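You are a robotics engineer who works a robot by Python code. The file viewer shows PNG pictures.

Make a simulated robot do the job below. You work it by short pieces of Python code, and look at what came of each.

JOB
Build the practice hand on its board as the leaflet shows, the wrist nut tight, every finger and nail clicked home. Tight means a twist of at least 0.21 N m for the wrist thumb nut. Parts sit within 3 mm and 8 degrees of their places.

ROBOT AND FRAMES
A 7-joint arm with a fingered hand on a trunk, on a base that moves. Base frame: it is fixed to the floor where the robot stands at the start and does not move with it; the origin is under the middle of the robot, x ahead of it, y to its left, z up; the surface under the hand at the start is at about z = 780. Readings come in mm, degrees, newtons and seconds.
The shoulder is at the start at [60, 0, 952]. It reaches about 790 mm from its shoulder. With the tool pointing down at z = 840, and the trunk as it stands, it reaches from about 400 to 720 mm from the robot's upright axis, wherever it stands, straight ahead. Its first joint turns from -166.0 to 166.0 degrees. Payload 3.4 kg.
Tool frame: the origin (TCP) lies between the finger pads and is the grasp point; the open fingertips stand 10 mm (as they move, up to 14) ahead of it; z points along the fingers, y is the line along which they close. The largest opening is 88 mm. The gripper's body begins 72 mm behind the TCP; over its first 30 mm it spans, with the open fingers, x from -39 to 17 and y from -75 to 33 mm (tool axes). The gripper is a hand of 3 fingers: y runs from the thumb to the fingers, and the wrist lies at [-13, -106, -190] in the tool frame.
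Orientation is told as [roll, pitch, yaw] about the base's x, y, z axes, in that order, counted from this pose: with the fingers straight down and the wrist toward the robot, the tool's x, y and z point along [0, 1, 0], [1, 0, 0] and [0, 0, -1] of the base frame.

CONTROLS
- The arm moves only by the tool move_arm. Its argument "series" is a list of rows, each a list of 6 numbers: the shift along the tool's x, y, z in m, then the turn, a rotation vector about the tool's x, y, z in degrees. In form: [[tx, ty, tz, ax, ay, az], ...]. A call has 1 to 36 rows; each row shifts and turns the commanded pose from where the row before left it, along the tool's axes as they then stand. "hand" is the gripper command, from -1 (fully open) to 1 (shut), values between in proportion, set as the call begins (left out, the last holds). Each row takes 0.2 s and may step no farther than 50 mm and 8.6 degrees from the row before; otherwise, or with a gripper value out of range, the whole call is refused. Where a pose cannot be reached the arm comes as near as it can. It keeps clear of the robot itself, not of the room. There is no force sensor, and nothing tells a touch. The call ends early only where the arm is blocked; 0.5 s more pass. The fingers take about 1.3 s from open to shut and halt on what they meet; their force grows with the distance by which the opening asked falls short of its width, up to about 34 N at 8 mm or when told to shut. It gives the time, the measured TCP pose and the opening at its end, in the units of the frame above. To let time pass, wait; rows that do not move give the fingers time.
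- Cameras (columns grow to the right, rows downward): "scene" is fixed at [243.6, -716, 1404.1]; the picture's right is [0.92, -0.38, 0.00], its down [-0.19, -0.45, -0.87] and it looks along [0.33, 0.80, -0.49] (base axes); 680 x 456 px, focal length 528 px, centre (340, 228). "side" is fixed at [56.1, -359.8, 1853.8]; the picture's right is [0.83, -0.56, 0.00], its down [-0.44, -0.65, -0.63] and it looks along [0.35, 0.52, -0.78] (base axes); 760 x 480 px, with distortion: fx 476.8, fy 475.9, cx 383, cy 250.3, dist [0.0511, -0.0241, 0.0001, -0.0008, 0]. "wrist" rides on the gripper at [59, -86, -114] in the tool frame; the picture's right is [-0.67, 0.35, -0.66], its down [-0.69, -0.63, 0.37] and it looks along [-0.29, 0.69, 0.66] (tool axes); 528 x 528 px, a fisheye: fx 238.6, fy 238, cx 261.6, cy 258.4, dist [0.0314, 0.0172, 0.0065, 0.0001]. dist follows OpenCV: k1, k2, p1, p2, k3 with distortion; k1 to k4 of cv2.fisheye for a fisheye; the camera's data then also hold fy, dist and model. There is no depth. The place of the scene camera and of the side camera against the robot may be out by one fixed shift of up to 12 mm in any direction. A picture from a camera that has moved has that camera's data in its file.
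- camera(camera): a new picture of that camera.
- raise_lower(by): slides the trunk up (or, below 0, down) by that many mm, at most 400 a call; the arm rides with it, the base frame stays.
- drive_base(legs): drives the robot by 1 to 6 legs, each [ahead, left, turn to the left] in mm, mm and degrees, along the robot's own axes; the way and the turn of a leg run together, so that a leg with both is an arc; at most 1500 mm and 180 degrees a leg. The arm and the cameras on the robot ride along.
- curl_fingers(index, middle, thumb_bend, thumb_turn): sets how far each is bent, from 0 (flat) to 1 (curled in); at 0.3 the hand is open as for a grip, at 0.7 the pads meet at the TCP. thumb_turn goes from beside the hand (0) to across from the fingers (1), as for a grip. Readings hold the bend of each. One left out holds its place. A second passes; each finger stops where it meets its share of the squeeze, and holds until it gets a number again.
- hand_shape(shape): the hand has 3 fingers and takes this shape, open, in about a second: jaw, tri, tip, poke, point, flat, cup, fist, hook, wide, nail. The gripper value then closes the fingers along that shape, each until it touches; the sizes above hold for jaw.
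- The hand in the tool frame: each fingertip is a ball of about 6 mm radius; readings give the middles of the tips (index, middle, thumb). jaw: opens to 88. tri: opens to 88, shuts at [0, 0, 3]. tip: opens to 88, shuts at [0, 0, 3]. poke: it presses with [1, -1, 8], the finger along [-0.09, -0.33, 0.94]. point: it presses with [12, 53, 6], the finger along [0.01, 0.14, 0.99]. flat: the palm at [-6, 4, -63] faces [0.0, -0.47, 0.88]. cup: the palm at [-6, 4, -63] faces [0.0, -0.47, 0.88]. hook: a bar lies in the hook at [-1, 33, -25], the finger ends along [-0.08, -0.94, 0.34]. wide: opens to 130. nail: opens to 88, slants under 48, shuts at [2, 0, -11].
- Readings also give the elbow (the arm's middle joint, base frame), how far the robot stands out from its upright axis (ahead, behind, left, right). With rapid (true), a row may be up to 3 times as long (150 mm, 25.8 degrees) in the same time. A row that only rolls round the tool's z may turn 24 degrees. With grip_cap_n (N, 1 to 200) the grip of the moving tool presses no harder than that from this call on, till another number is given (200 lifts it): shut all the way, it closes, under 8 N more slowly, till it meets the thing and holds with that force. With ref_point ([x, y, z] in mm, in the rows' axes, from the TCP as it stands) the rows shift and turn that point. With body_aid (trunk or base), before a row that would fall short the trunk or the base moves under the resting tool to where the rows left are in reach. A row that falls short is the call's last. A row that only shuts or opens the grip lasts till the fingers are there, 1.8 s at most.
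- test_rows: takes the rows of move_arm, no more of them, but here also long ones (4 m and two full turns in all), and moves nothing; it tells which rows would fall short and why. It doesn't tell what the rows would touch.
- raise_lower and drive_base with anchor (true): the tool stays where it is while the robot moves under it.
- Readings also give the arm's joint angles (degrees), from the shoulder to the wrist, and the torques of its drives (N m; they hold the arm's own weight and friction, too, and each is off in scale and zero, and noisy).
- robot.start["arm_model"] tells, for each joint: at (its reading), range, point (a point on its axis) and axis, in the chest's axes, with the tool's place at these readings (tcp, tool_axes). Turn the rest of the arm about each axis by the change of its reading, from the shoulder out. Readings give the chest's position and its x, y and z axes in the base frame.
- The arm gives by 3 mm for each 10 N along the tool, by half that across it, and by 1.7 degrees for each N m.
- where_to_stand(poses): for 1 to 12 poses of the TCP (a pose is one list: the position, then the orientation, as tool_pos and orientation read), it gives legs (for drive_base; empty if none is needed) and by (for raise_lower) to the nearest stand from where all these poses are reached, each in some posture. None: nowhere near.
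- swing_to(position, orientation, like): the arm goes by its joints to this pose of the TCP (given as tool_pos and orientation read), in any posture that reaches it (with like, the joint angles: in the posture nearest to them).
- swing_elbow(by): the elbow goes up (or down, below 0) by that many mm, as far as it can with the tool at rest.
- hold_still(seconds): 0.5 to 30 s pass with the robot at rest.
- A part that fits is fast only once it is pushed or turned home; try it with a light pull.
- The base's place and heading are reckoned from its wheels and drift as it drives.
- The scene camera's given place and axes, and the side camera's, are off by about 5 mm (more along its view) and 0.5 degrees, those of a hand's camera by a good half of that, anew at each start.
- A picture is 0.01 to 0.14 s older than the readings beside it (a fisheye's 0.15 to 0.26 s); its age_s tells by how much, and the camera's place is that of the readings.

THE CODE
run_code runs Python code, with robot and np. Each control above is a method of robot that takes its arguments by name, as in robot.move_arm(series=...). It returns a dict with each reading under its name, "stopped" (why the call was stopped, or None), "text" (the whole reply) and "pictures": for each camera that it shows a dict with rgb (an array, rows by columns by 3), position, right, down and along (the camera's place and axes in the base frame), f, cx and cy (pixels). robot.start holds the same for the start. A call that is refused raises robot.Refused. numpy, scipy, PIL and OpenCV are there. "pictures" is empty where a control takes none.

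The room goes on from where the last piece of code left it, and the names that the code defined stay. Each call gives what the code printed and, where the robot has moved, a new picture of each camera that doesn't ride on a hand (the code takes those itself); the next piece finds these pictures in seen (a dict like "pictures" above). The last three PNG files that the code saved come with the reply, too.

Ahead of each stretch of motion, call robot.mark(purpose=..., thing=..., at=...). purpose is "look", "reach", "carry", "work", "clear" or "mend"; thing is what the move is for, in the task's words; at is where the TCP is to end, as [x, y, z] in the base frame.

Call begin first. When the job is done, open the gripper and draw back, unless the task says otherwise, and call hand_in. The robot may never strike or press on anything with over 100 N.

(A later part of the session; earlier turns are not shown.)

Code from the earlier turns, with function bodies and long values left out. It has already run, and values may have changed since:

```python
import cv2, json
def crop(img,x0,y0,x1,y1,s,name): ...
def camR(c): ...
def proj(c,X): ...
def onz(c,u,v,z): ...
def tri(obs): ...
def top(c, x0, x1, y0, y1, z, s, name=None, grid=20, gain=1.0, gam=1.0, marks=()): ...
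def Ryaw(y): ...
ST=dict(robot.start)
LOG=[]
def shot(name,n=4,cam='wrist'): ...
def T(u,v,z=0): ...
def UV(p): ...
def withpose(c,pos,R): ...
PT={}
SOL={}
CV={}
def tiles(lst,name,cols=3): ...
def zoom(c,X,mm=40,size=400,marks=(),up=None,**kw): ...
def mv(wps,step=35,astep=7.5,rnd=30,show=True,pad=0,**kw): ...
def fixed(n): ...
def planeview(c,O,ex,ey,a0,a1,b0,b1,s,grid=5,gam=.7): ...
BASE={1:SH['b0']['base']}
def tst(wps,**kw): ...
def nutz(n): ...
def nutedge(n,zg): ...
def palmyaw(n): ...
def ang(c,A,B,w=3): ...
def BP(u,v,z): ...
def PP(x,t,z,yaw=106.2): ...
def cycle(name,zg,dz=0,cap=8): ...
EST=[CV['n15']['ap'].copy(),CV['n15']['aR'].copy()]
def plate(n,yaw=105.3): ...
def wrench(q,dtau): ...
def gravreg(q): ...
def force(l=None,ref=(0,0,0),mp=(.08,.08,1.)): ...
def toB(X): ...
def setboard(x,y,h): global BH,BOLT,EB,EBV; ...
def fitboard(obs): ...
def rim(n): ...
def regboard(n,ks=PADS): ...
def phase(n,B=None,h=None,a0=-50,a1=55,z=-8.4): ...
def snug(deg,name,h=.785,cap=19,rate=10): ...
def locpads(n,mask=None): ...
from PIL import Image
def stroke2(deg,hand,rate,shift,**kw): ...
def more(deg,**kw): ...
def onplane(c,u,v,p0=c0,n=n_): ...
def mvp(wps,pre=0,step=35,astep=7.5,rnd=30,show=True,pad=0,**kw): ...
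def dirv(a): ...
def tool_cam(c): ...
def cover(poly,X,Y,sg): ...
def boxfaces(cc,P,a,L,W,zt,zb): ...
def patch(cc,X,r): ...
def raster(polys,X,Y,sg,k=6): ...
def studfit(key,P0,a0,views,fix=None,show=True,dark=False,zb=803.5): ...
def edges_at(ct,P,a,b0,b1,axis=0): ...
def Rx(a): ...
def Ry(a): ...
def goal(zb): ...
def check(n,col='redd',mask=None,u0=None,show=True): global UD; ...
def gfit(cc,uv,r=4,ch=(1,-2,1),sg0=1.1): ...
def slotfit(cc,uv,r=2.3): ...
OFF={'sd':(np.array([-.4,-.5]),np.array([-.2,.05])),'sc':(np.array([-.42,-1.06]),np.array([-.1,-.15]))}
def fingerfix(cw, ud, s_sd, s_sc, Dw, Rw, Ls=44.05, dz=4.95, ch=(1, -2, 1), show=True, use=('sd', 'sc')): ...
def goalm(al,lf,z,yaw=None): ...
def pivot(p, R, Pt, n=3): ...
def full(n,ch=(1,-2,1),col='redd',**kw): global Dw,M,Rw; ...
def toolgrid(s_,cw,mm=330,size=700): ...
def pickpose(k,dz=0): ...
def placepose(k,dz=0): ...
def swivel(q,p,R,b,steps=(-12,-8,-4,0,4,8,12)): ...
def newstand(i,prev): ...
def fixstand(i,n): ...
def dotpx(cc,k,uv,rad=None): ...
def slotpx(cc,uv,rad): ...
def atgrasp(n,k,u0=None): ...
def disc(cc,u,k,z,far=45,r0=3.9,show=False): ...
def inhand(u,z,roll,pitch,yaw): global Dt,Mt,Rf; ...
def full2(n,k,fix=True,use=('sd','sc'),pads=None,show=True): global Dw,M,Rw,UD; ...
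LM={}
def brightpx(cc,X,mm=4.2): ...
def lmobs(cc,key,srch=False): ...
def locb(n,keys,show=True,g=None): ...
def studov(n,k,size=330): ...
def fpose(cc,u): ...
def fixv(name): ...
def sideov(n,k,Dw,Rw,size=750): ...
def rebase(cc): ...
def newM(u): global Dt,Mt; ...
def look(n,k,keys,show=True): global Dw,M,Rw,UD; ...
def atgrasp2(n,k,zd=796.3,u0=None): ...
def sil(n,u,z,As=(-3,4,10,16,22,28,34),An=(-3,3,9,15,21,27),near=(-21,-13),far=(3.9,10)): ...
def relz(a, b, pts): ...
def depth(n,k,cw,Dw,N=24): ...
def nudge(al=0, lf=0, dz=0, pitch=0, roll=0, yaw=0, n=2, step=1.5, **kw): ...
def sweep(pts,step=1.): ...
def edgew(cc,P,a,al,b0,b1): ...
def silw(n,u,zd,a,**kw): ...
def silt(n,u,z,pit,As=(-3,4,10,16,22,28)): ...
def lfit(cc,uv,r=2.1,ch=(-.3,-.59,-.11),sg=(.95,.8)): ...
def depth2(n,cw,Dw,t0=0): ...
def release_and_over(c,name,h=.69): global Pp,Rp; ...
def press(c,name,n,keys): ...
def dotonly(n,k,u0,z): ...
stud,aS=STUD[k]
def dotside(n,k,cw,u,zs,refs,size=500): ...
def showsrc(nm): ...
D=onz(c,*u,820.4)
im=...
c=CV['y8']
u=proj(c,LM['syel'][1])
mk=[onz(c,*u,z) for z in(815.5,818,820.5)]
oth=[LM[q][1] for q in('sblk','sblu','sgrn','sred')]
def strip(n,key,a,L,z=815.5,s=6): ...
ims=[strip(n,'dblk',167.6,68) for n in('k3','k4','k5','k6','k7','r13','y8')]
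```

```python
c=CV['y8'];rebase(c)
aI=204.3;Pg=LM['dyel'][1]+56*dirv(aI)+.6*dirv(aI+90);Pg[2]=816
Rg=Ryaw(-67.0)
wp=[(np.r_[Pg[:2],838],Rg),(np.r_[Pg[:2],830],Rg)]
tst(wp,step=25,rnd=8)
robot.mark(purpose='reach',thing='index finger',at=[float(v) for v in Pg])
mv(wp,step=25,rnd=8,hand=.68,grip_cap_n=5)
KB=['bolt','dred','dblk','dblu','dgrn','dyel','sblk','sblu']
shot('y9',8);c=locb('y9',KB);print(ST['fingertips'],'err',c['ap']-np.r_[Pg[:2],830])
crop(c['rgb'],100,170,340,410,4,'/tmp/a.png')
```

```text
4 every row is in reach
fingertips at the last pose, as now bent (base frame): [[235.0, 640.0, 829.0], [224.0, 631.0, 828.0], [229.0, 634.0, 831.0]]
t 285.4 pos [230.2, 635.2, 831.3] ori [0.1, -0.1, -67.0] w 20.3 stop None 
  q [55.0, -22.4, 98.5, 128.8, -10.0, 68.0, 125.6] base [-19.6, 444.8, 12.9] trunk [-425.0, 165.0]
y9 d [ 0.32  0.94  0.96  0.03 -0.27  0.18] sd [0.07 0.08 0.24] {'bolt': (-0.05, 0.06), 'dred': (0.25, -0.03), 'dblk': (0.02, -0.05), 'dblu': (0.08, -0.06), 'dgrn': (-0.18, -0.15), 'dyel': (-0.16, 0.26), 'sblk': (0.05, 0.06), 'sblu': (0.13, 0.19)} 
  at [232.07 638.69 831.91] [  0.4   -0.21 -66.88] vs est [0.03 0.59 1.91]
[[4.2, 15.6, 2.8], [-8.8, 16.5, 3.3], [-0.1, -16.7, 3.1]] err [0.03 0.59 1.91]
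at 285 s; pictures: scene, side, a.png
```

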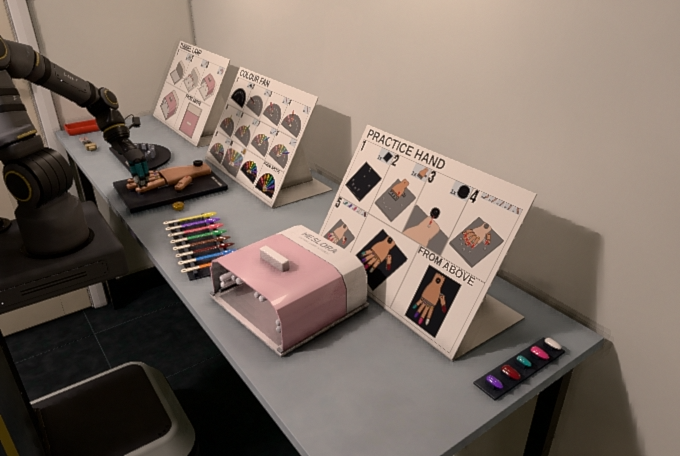

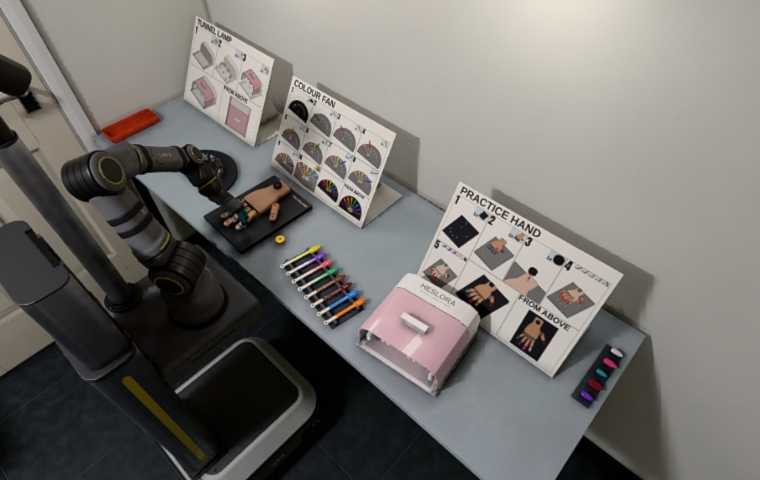

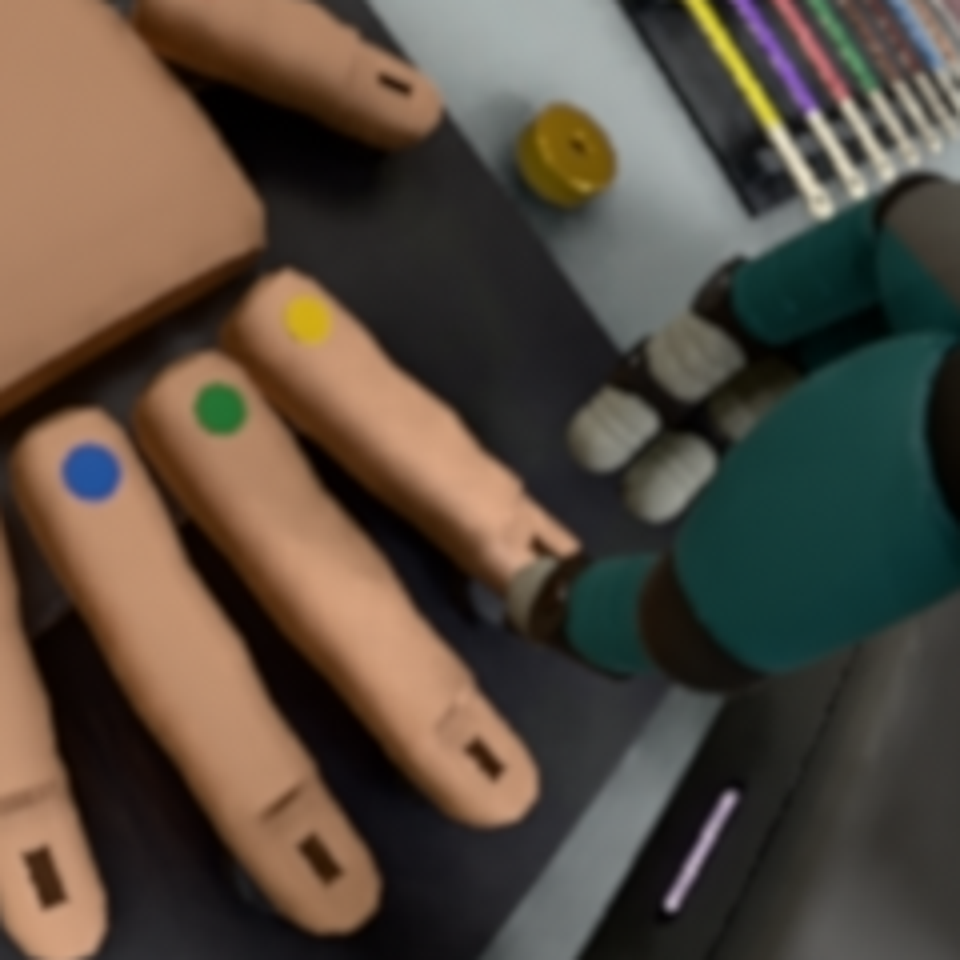

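```python
rebase(c)
mv([(Pg+[0,-.6,0],Rg)],step=9)
F0=force()[0]
mvp([(EST[0],EST[1])],hand=.88,grip_cap_n=5,pad=1)
shot('y10',8);c=locb('y10',KB);print(ST['fingertips'],(force()[0]-F0)[:3]);F1=force()[0]
ims=[strip(n,'dyel',200.5,62,z=818,s=10) for n in('y8','y9','y10')]
Image.fromarray(np.hstack(ims)).save('/tmp/a.png')
```

```text
t 286.5 pos [230.0, 633.8, 815.0] ori [-0.2, 0.2, -67.2] w 20.4 stop None 
  q [59.1, -24.6, 102.6, 129.8, -7.8, 65.0, 124.7] base [-19.6, 444.8, 12.9] trunk [-425.0, 165.0]
t 287.6 pos [229.7, 634.2, 815.5] ori [-0.1, 0.2, -67.2] w 13.3 stop None 
  q [59.1, -24.6, 102.6, 129.8, -7.7, 64.9, 124.8] base [-19.6, 444.9, 12.9] trunk [-425.0, 165.0]
y10 d [-1.3   0.84 -1.44  0.02 -0.19  0.2 ] sd [0.07 0.07 0.19] {'bolt': (-0.16, 0.04), 'dred': (0.36, 0.02), 'dblk': (0.03, -0.11), 'dblu': (0.09, 0.0), 'dgrn': (-0.12, -0.15), 'dyel': (-0.04, 0.12), 'sblk': (-0.06, 0.06), 'sblu': (0.06, 0.21)} 
  at [230.26 637.69 814.42] [ -0.     0.13 -66.95] vs est [-1.78  0.19 -1.58]
[[5.1, 10.6, 3.0], [-9.2, 12.0, 2.4], [0.0, -14.1, 2.8]] [ 0.9  -3.04  0.66]
at 288 s; pictures: scene, side, a.png
```

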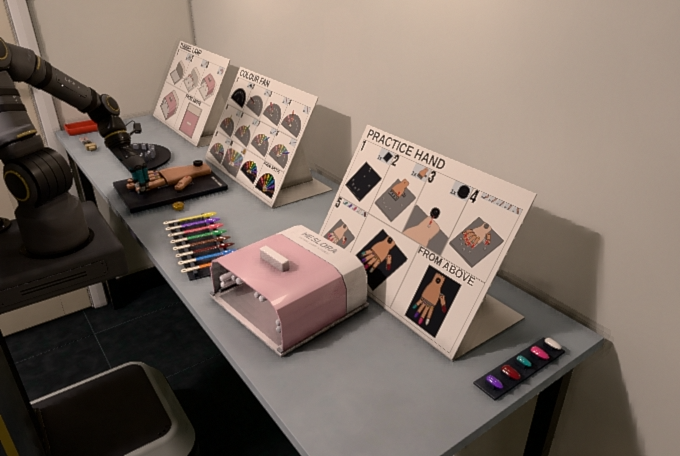

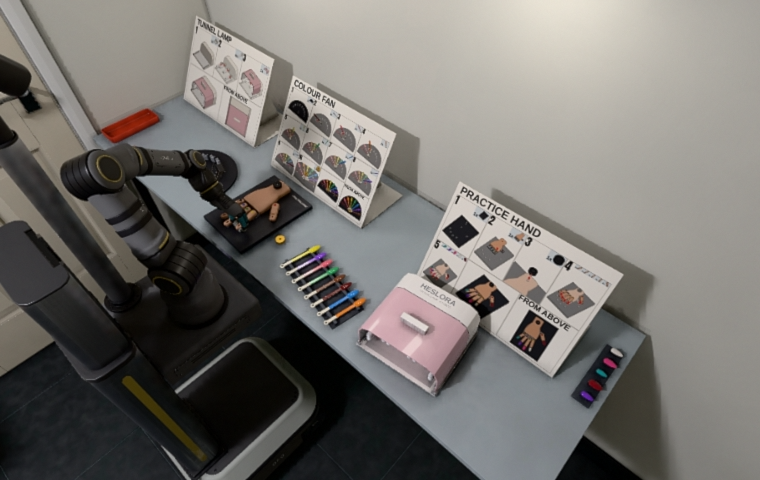

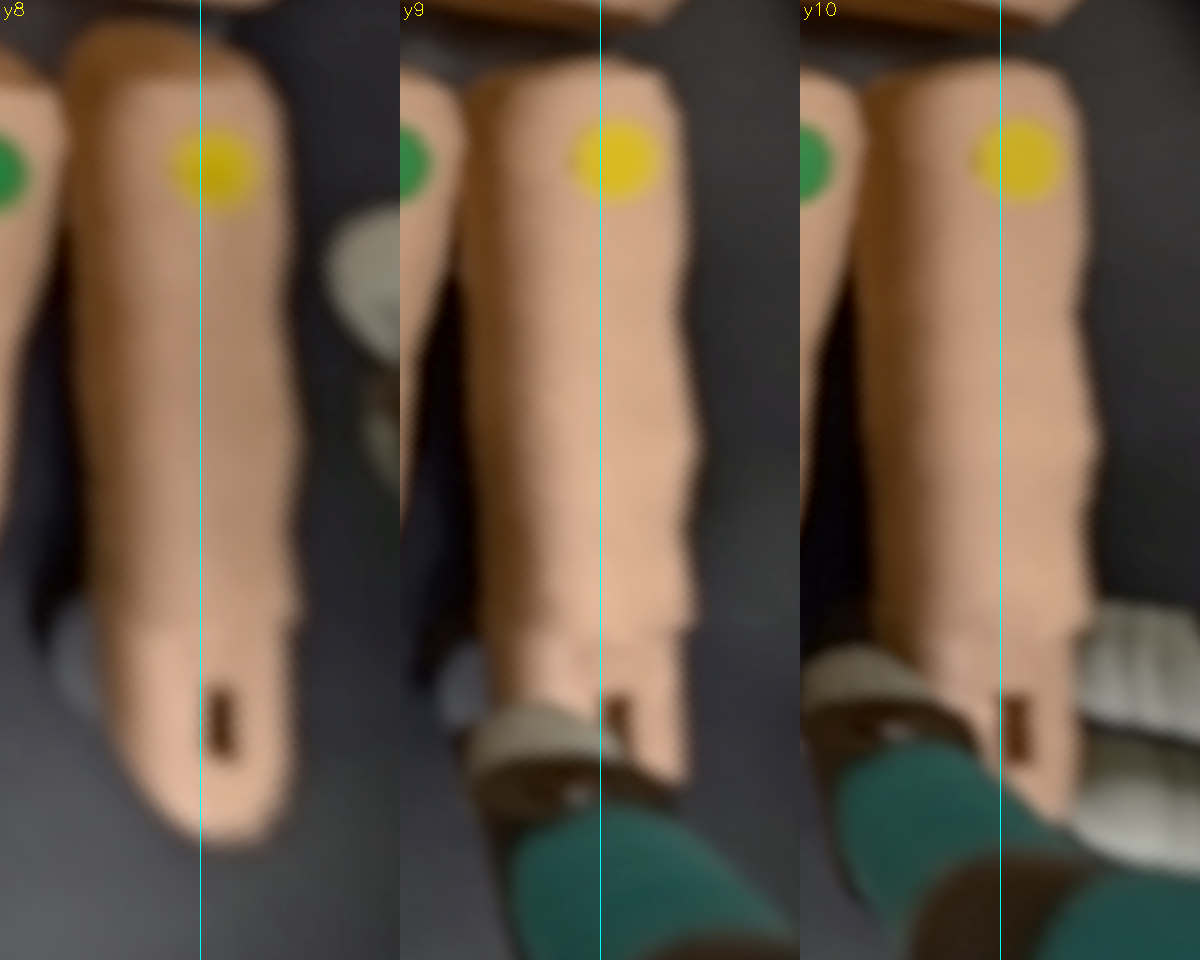

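```python
robot.mark(purpose='work',thing='index finger',at=[float(v) for v in EST[0]-3*dirv(aI+90)+[0,0,1.5]])
mv([(EST[0]-3.2*dirv(aI+90)+[0,0,1.5],EST[1])],step=1.6)
shot('y11',8);c=locb('y11',KB);print(ST['fingertips'],(force()[0]-F0)[:3])
for n in('y10','y11'):
    cc=CV[n];u=slotpx(cc,proj(cc,LM['syel'][1]),6);print(n,onz(cc,*u,815.5))
ims=[strip(n,'dyel',200.5,62,z=815.5,s=10) for n in('y9','y10','y11')]
Image.fromarray(np.hstack(ims)).save('/tmp/a.png')
```

```text
t 288.8 pos [228.5, 636.5, 815.9] ori [-0.2, 0.1, -67.2] w 12.7 stop None 
  q [59.4, -25.0, 103.2, 129.2, -7.3, 65.4, 124.7] base [-19.6, 444.8, 12.8] trunk [-425.0, 165.0]
y11 d [-0.02  0.16 -0.78  0.01 -0.13  0.19] sd [0.06 0.07 0.19] {'bolt': (-0.11, 0.05), 'dred': (0.22, -0.02), 'dblk': (0.01, -0.1), 'dblu': (0.07, -0.02), 'dgrn': (-0.09, -0.18), 'dyel': (-0.04, 0.34), 'sblk': (0.01, 0.17), 'sblu': (-0.0, 0.05)} 
  at [229.84 639.52 815.09] [ -0.09   0.07 -67.05] vs est [-0.88 -0.9  -2.41]
[[5.1, 12.0, 2.6], [-9.2, 12.0, 2.4], [0.4, -11.8, 1.5]] [0.15 1.95 4.33]
y10 [229.3  638.49 815.5 ]
y11 [229.65 638.34 815.5 ]
at 289 s; pictures: scene, side, a.png
```

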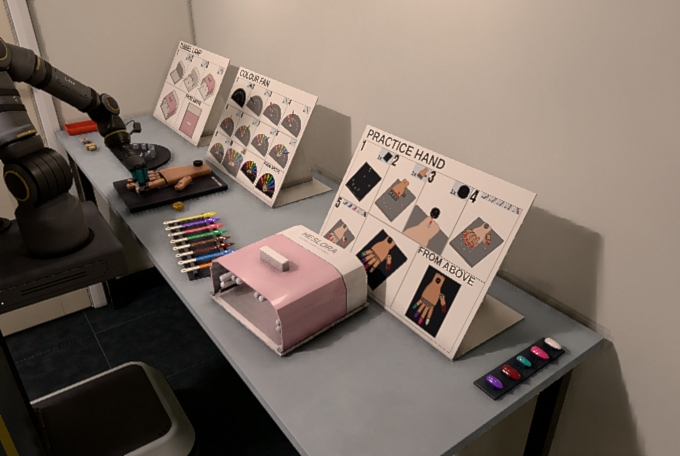

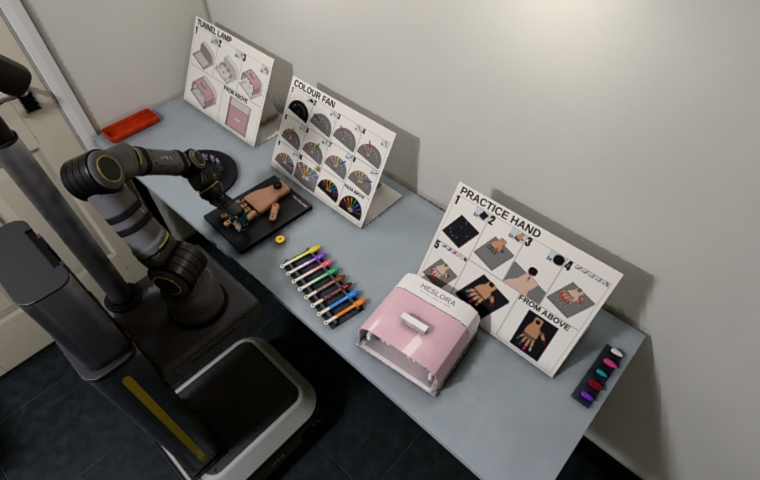

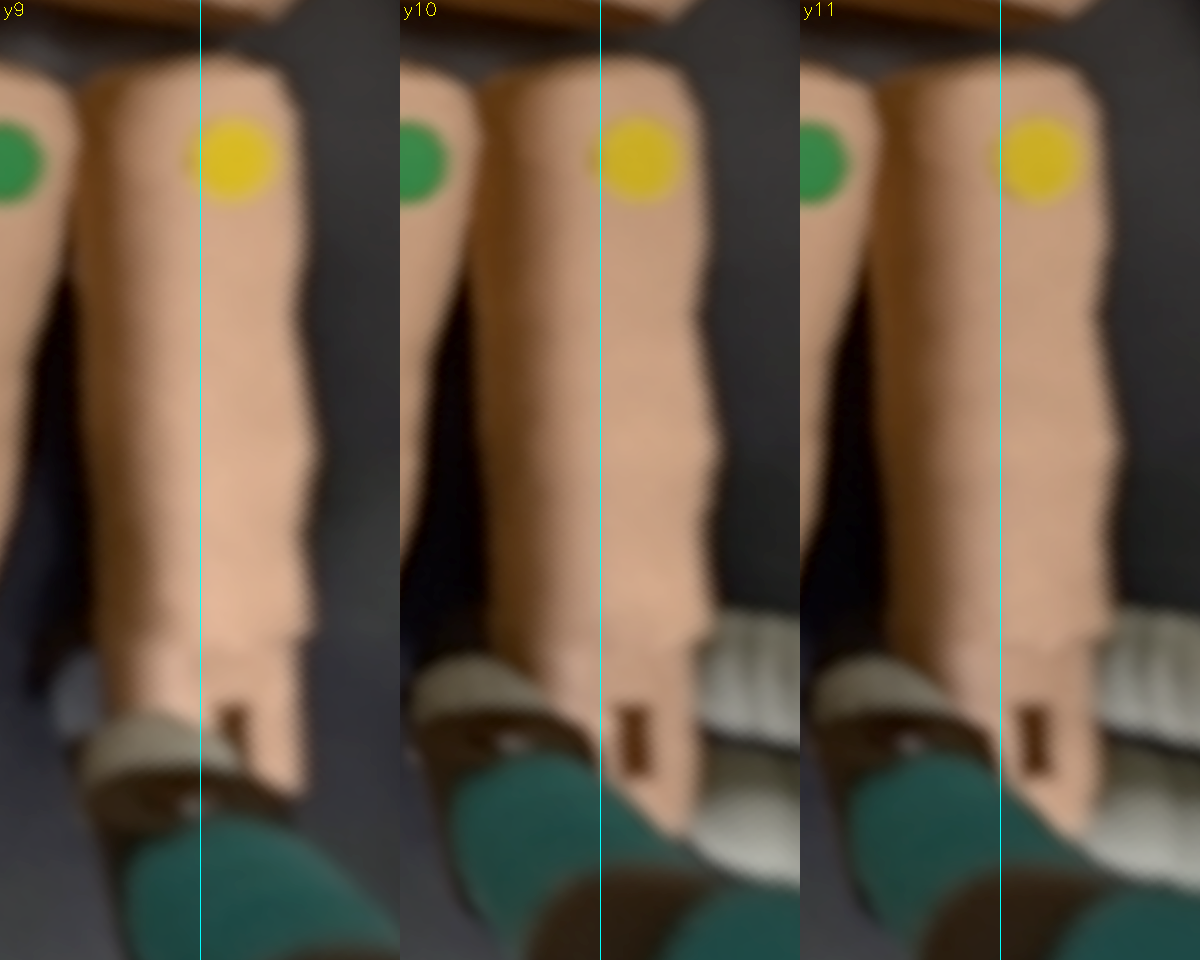

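```python
shot('scN',24,'scene');shot('sdN',24,'side')
print(OFF)
sc,sd=fixed('scN'),fixed('sdN')
X=np.array([760,-230,795.])
tiles([zoom(sc,X,260,800,sharp=.8,gam=.8)['im'],zoom(sd,X,260,800,sharp=.8,gam=.8)['im']],'/tmp/a.png',2)
ims=[]
for n in('w0','w1','w2','w3','w4','w5'):
    cc=CV[n];print(n,cc['position'],proj(cc,X),np.linalg.norm(cc['position']-X));ims.append(cc['rgb'])
tiles(ims,'/tmp/b.png',3)
```

```text
{'sd': (array([-0.4, -0.5]), array([-0.2 ,  0.05])), 'sc': (array([-0.42, -1.06]), array([-0.1 , -0.15]))}
w0 [ 313.2   -55.25 1171.81] [270.58 248.62] 610.0394846051211
w1 [ 410.8  -121.49 1034.77] [296.66 252.53] 437.2665965180583
w2 [ 421.66 -143.99  954.2 ] [330.96 240.23] 383.68790564785166
w3 [ 422.59 -147.08  915.67] [350.39 228.57] 367.8083701960066
w4 [ 422.41 -146.62  915.5 ] [350.77 228.71] 368.0240290080173
w5 [ 422.85 -146.36  958.17] [327.48 240.07] 383.77843793551483
at 289 s; pictures: a.png, b.png
```

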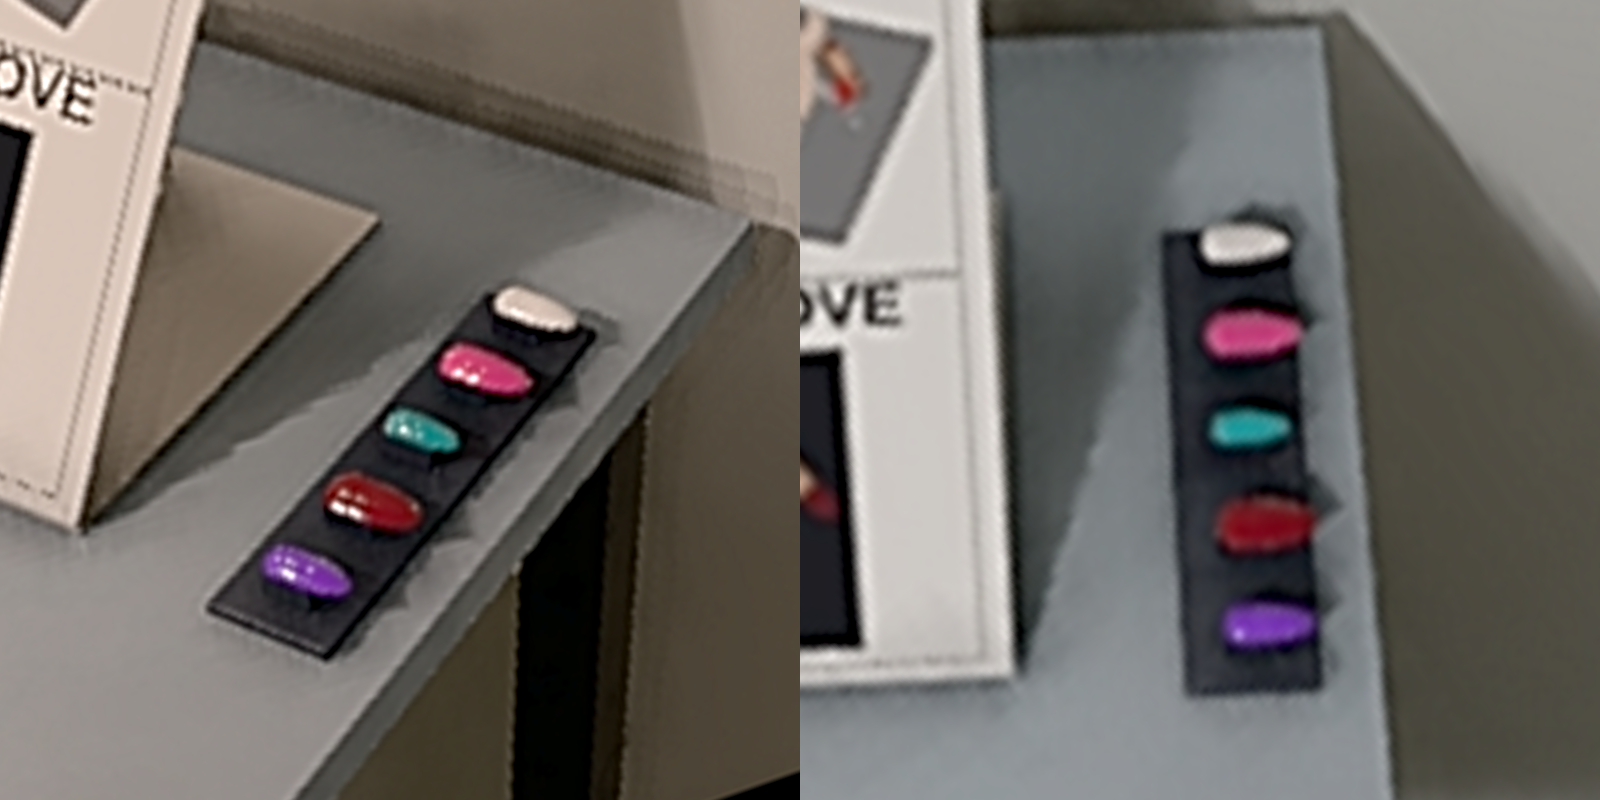

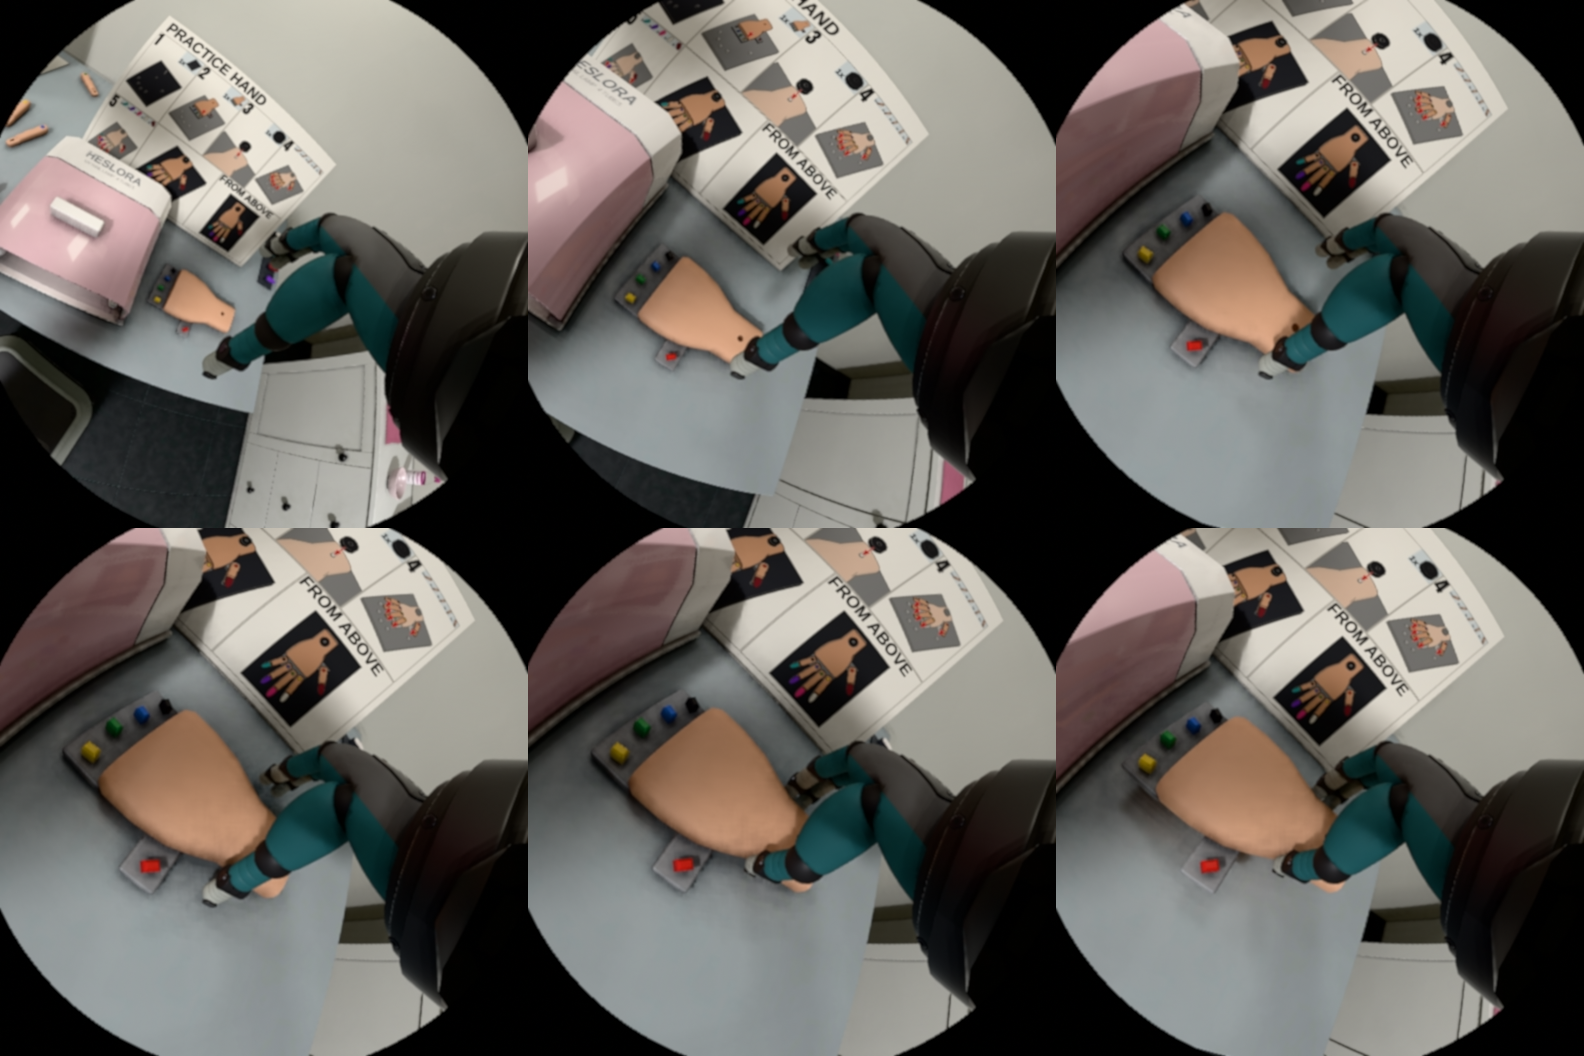

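```python
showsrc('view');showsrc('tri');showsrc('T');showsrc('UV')
vs=zoom(sc,X,260,800);vd=zoom(sd,X,260,800)
NP={'pur':((308,571),(468,625)),'red':((372,503),(465,524)),'tea':((421,431),(450,428)),'pin':((485,370),(452,335)),'whi':((535,310),(444,243))}
NC={}
for q,(a,b) in NP.items():
    r=tri([(vs,*a),(vd,*b)]);print(q,r,UV(r[0] if isinstance(r,tuple) else r));NC[q]=r[0] if isinstance(r,tuple) else r
ims=[zoom(sc,NC[q]-[0,0,5],60,400,sharp=1,gam=.55)['im'] for q in NP]+[zoom(sd,NC[q]-[0,0,5],60,400,sharp=1,gam=.55)['im'] for q in NP]
tiles(ims,'/tmp/a.png',5)
for nm,a,b in(('c1',(207,608),(387,692)),('c2',(327,657),(520,690)),('c4',(598,328),(487,232)),('leafBR',(80,530),(216,677))):
    r=tri([(vs,*a),(vd,*b)]);print(nm,r,UV(r[0] if isinstance(r,tuple) else r))
```

```text
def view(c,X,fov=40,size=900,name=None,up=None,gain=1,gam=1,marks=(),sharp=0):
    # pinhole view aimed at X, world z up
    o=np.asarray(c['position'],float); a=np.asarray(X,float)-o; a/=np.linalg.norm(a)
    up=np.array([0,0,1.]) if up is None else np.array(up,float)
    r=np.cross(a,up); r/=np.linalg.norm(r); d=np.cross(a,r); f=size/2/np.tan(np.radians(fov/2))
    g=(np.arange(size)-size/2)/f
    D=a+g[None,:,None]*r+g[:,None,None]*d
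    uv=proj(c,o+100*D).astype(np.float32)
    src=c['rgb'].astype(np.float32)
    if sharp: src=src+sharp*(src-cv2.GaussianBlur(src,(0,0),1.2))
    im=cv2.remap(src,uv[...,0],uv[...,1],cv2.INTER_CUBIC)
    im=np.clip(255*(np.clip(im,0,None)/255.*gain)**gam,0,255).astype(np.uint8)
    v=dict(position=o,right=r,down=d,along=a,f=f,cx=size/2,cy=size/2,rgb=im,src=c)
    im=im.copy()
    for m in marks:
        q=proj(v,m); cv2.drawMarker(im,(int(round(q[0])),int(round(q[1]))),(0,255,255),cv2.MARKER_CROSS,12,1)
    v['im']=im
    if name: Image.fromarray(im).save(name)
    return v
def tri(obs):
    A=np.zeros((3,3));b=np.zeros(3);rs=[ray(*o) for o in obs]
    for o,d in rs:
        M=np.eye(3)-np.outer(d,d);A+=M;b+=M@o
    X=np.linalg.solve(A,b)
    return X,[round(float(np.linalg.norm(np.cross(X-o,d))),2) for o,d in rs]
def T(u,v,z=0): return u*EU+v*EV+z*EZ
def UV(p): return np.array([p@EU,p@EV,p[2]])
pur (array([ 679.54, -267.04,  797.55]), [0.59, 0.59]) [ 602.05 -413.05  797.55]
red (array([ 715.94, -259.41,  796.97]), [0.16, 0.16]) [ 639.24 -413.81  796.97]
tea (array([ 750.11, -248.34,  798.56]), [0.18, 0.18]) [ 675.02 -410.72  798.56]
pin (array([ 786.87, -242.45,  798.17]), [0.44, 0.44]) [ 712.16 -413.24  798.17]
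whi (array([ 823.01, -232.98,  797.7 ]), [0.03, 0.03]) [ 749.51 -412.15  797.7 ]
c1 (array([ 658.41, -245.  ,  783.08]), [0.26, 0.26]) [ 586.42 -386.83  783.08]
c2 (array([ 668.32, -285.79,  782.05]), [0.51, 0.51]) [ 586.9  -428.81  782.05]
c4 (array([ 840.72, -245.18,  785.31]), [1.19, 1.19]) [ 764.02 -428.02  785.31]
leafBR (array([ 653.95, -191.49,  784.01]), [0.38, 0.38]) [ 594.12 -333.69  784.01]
at 289 s; pictures: a.png
```

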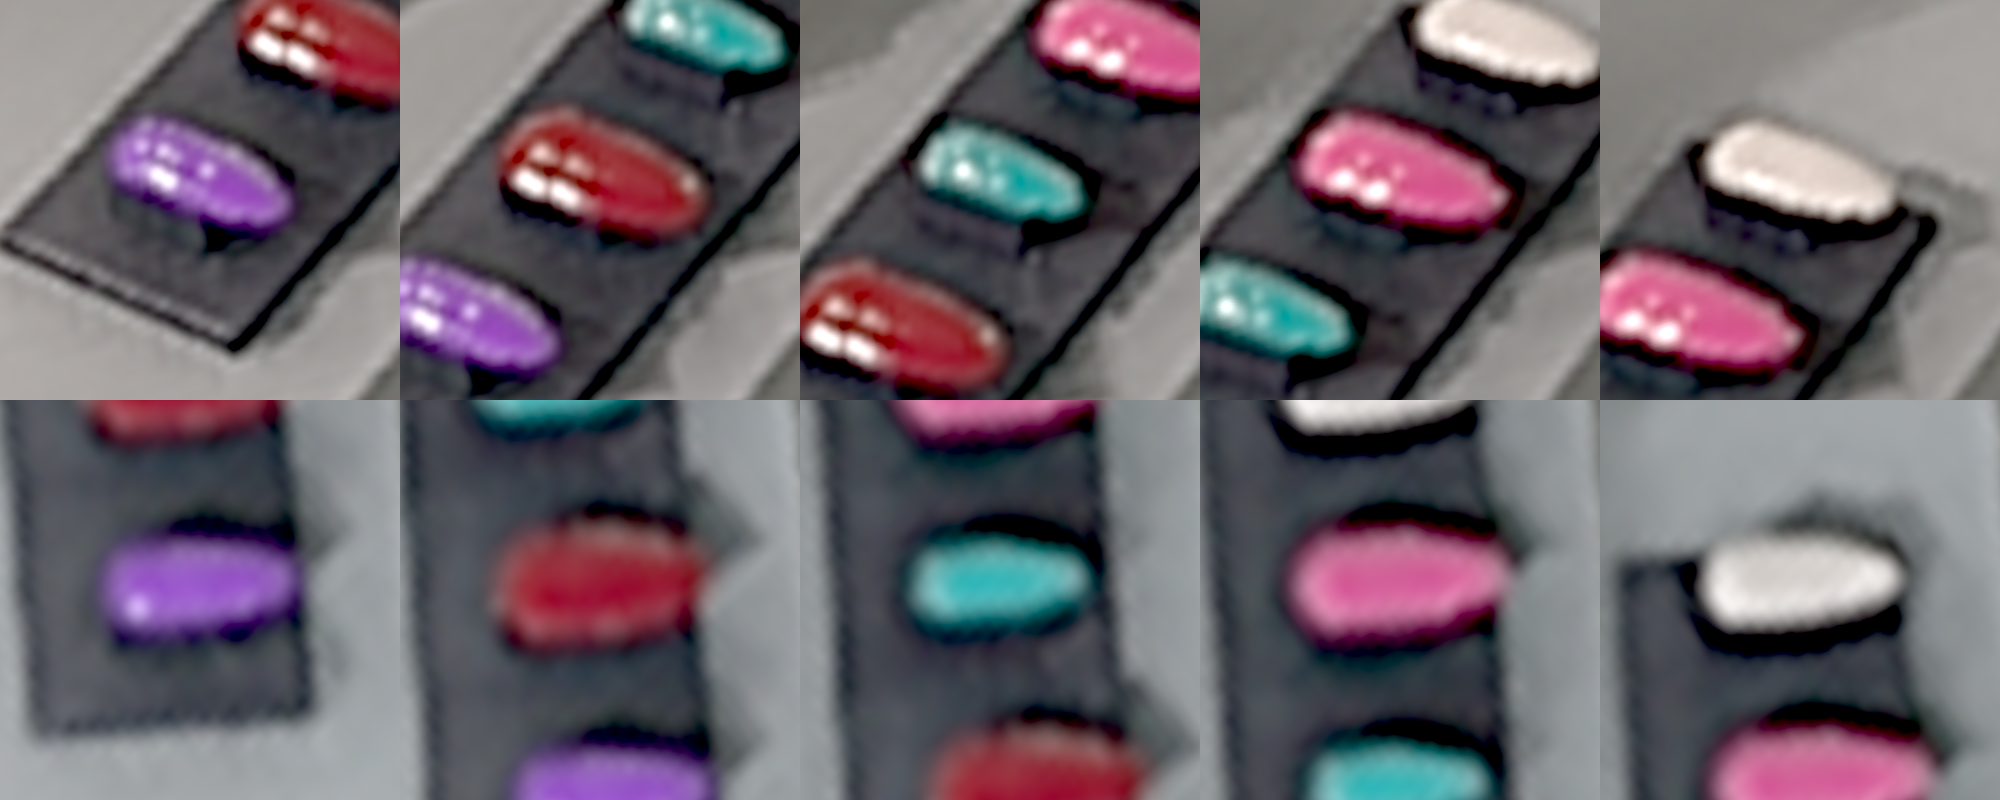

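```python
print(ST['text'])
for nm,uv,z in(('cab floor a',(247,430),0),('cab floor b',(232,520),0),('cab top a',(372,352),800),('cab top b',(372,480),800)):
    print(nm,UV(onz(CV['w0'],*uv,z)))
print(BASE,[ (k_,v) for k_,v in SOL.items() if k_[0]=='s'])
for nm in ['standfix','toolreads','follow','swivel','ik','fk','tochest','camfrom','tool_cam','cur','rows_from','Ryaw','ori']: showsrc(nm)
Image.fromarray(top(CV['w0'],-200,900,-1100,0,0,.8,grid=100,gam=.6)).save('/tmp/a.png')
```

```text
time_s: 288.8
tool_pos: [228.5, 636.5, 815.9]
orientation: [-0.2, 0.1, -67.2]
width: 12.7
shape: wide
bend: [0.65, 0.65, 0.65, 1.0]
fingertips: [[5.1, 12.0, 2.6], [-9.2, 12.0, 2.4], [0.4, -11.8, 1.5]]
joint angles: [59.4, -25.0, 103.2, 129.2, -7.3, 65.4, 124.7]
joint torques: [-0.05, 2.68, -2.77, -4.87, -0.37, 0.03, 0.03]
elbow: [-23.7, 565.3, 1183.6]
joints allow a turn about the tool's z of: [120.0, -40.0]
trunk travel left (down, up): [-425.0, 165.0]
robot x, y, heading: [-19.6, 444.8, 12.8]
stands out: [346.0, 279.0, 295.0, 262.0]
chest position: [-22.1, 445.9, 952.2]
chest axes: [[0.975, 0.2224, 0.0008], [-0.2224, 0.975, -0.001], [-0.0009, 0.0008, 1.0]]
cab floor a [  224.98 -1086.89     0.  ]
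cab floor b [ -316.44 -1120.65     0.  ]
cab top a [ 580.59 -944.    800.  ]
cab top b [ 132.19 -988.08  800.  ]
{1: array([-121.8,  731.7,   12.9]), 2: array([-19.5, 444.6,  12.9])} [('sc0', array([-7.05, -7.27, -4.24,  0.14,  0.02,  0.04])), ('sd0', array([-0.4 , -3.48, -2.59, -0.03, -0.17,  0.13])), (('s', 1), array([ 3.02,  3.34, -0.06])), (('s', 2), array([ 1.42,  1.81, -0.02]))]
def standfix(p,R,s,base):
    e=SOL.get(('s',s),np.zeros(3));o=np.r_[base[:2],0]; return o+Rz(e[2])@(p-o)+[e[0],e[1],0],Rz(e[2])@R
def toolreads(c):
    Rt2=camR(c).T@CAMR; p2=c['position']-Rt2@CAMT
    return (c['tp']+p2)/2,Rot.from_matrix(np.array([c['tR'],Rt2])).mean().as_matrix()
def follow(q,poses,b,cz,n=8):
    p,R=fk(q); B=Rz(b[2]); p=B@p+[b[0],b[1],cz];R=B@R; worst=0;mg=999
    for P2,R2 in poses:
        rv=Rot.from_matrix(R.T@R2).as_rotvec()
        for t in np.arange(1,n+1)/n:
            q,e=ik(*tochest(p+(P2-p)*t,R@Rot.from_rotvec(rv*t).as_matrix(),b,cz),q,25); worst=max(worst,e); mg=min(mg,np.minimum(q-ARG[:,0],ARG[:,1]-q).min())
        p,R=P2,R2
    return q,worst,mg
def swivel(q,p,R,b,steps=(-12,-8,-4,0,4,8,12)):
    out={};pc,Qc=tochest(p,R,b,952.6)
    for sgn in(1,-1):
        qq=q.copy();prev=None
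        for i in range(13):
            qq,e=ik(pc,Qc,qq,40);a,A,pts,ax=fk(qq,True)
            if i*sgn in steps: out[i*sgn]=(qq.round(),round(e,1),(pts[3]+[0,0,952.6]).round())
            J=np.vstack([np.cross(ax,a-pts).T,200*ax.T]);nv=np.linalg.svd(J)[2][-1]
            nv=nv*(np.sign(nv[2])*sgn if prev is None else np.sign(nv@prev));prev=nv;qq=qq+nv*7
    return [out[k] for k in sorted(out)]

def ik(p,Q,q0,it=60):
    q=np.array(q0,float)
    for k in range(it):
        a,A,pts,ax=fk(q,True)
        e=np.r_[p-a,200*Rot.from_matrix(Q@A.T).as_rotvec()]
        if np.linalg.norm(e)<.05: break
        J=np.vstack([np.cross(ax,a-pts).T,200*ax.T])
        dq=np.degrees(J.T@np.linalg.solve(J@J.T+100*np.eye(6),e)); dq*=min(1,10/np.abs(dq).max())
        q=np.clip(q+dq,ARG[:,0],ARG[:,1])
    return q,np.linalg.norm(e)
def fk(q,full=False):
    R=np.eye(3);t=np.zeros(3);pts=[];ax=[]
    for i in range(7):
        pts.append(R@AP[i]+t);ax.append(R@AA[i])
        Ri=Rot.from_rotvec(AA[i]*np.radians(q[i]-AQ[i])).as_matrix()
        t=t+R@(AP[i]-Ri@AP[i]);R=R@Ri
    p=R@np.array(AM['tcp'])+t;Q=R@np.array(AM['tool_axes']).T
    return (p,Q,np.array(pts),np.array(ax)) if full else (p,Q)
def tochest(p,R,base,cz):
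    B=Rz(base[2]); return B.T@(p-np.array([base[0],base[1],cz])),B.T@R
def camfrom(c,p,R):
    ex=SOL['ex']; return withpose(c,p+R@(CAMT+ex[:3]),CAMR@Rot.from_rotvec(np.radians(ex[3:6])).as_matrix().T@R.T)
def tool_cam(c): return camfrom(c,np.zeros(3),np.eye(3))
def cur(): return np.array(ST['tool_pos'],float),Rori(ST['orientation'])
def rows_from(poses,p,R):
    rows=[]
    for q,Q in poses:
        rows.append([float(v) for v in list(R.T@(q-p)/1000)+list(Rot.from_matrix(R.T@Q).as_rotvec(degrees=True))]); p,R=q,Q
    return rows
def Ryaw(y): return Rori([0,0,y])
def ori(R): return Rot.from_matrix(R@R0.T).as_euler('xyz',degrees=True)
at 289 s; pictures: a.png
```

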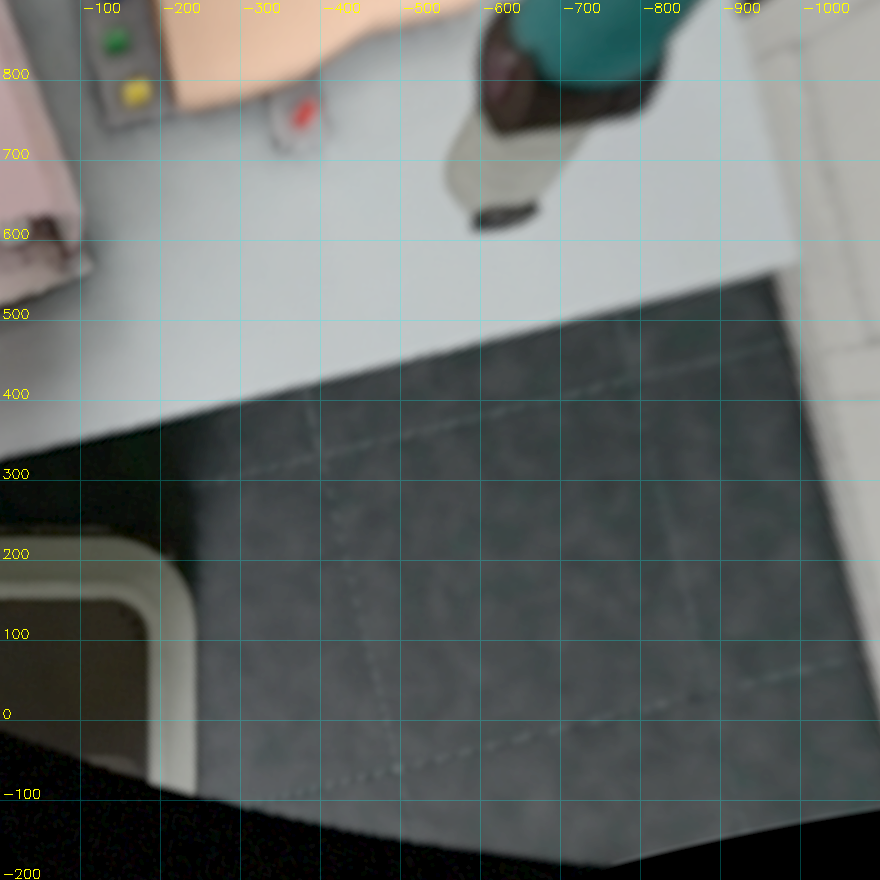

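```python
a=crop(sc['rgb'],480,320,640,456,5,'/tmp/a.png')
im=zoom(sc,T(320,1250,500),1100,900,gam=.5,marks=[T(293,1305,780),T(293,1305,0),T(393,1305,0),T(293,1205,0)])['im']
im2=zoom(sc,T(760,-400,680),400,900,gam=.5,marks=[T(848,-440,780)]+[T(u,-440,700) for u in(848,798,748,698)])['im']
tiles([im,im2],'/tmp/b.png',2)
print([ (l['robot x, y, heading'],l['stands out']) for l in LOG[:60:4] if 'stands out' in l])
```

```text
[([-0.7, -0.1, 0.1], [572.0, 245.0, 250.0, 248.0]), ([-0.7, -0.1, 0.1], [581.0, 245.0, 249.0, 270.0]), ([-121.8, 731.5, 12.9], [511.0, 276.0, 274.0, 274.0]), ([-121.8, 731.5, 12.9], [489.0, 276.0, 274.0, 283.0]), ([-121.8, 731.5, 12.9], [503.0, 276.0, 274.0, 279.0]), ([-121.8, 731.5, 12.9], [357.0, 276.0, 333.0, 274.0]), ([-121.8, 731.5, 12.9], [617.0, 276.0, 274.0, 274.0]), ([-121.8, 731.5, 12.9], [619.0, 276.0, 274.0, 274.0]), ([-121.8, 731.5, 12.9], [619.0, 276.0, 274.0, 274.0]), ([-121.8, 731.5, 12.9], [469.0, 276.0, 274.0, 274.0]), ([-121.8, 731.5, 12.9], [617.0, 276.0, 274.0, 274.0]), ([-121.7, 731.5, 12.9], [619.0, 276.0, 274.0, 274.0]), ([-121.8, 731.5, 12.9], [470.0, 276.0, 274.0, 274.0]), ([-121.8, 731.5, 12.9], [618.0, 276.0, 274.0, 274.0]), ([-121.7, 731.5, 12.9], [535.0, 276.0, 274.0, 274.0])]
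at 289 s; pictures: a.png, b.png
```

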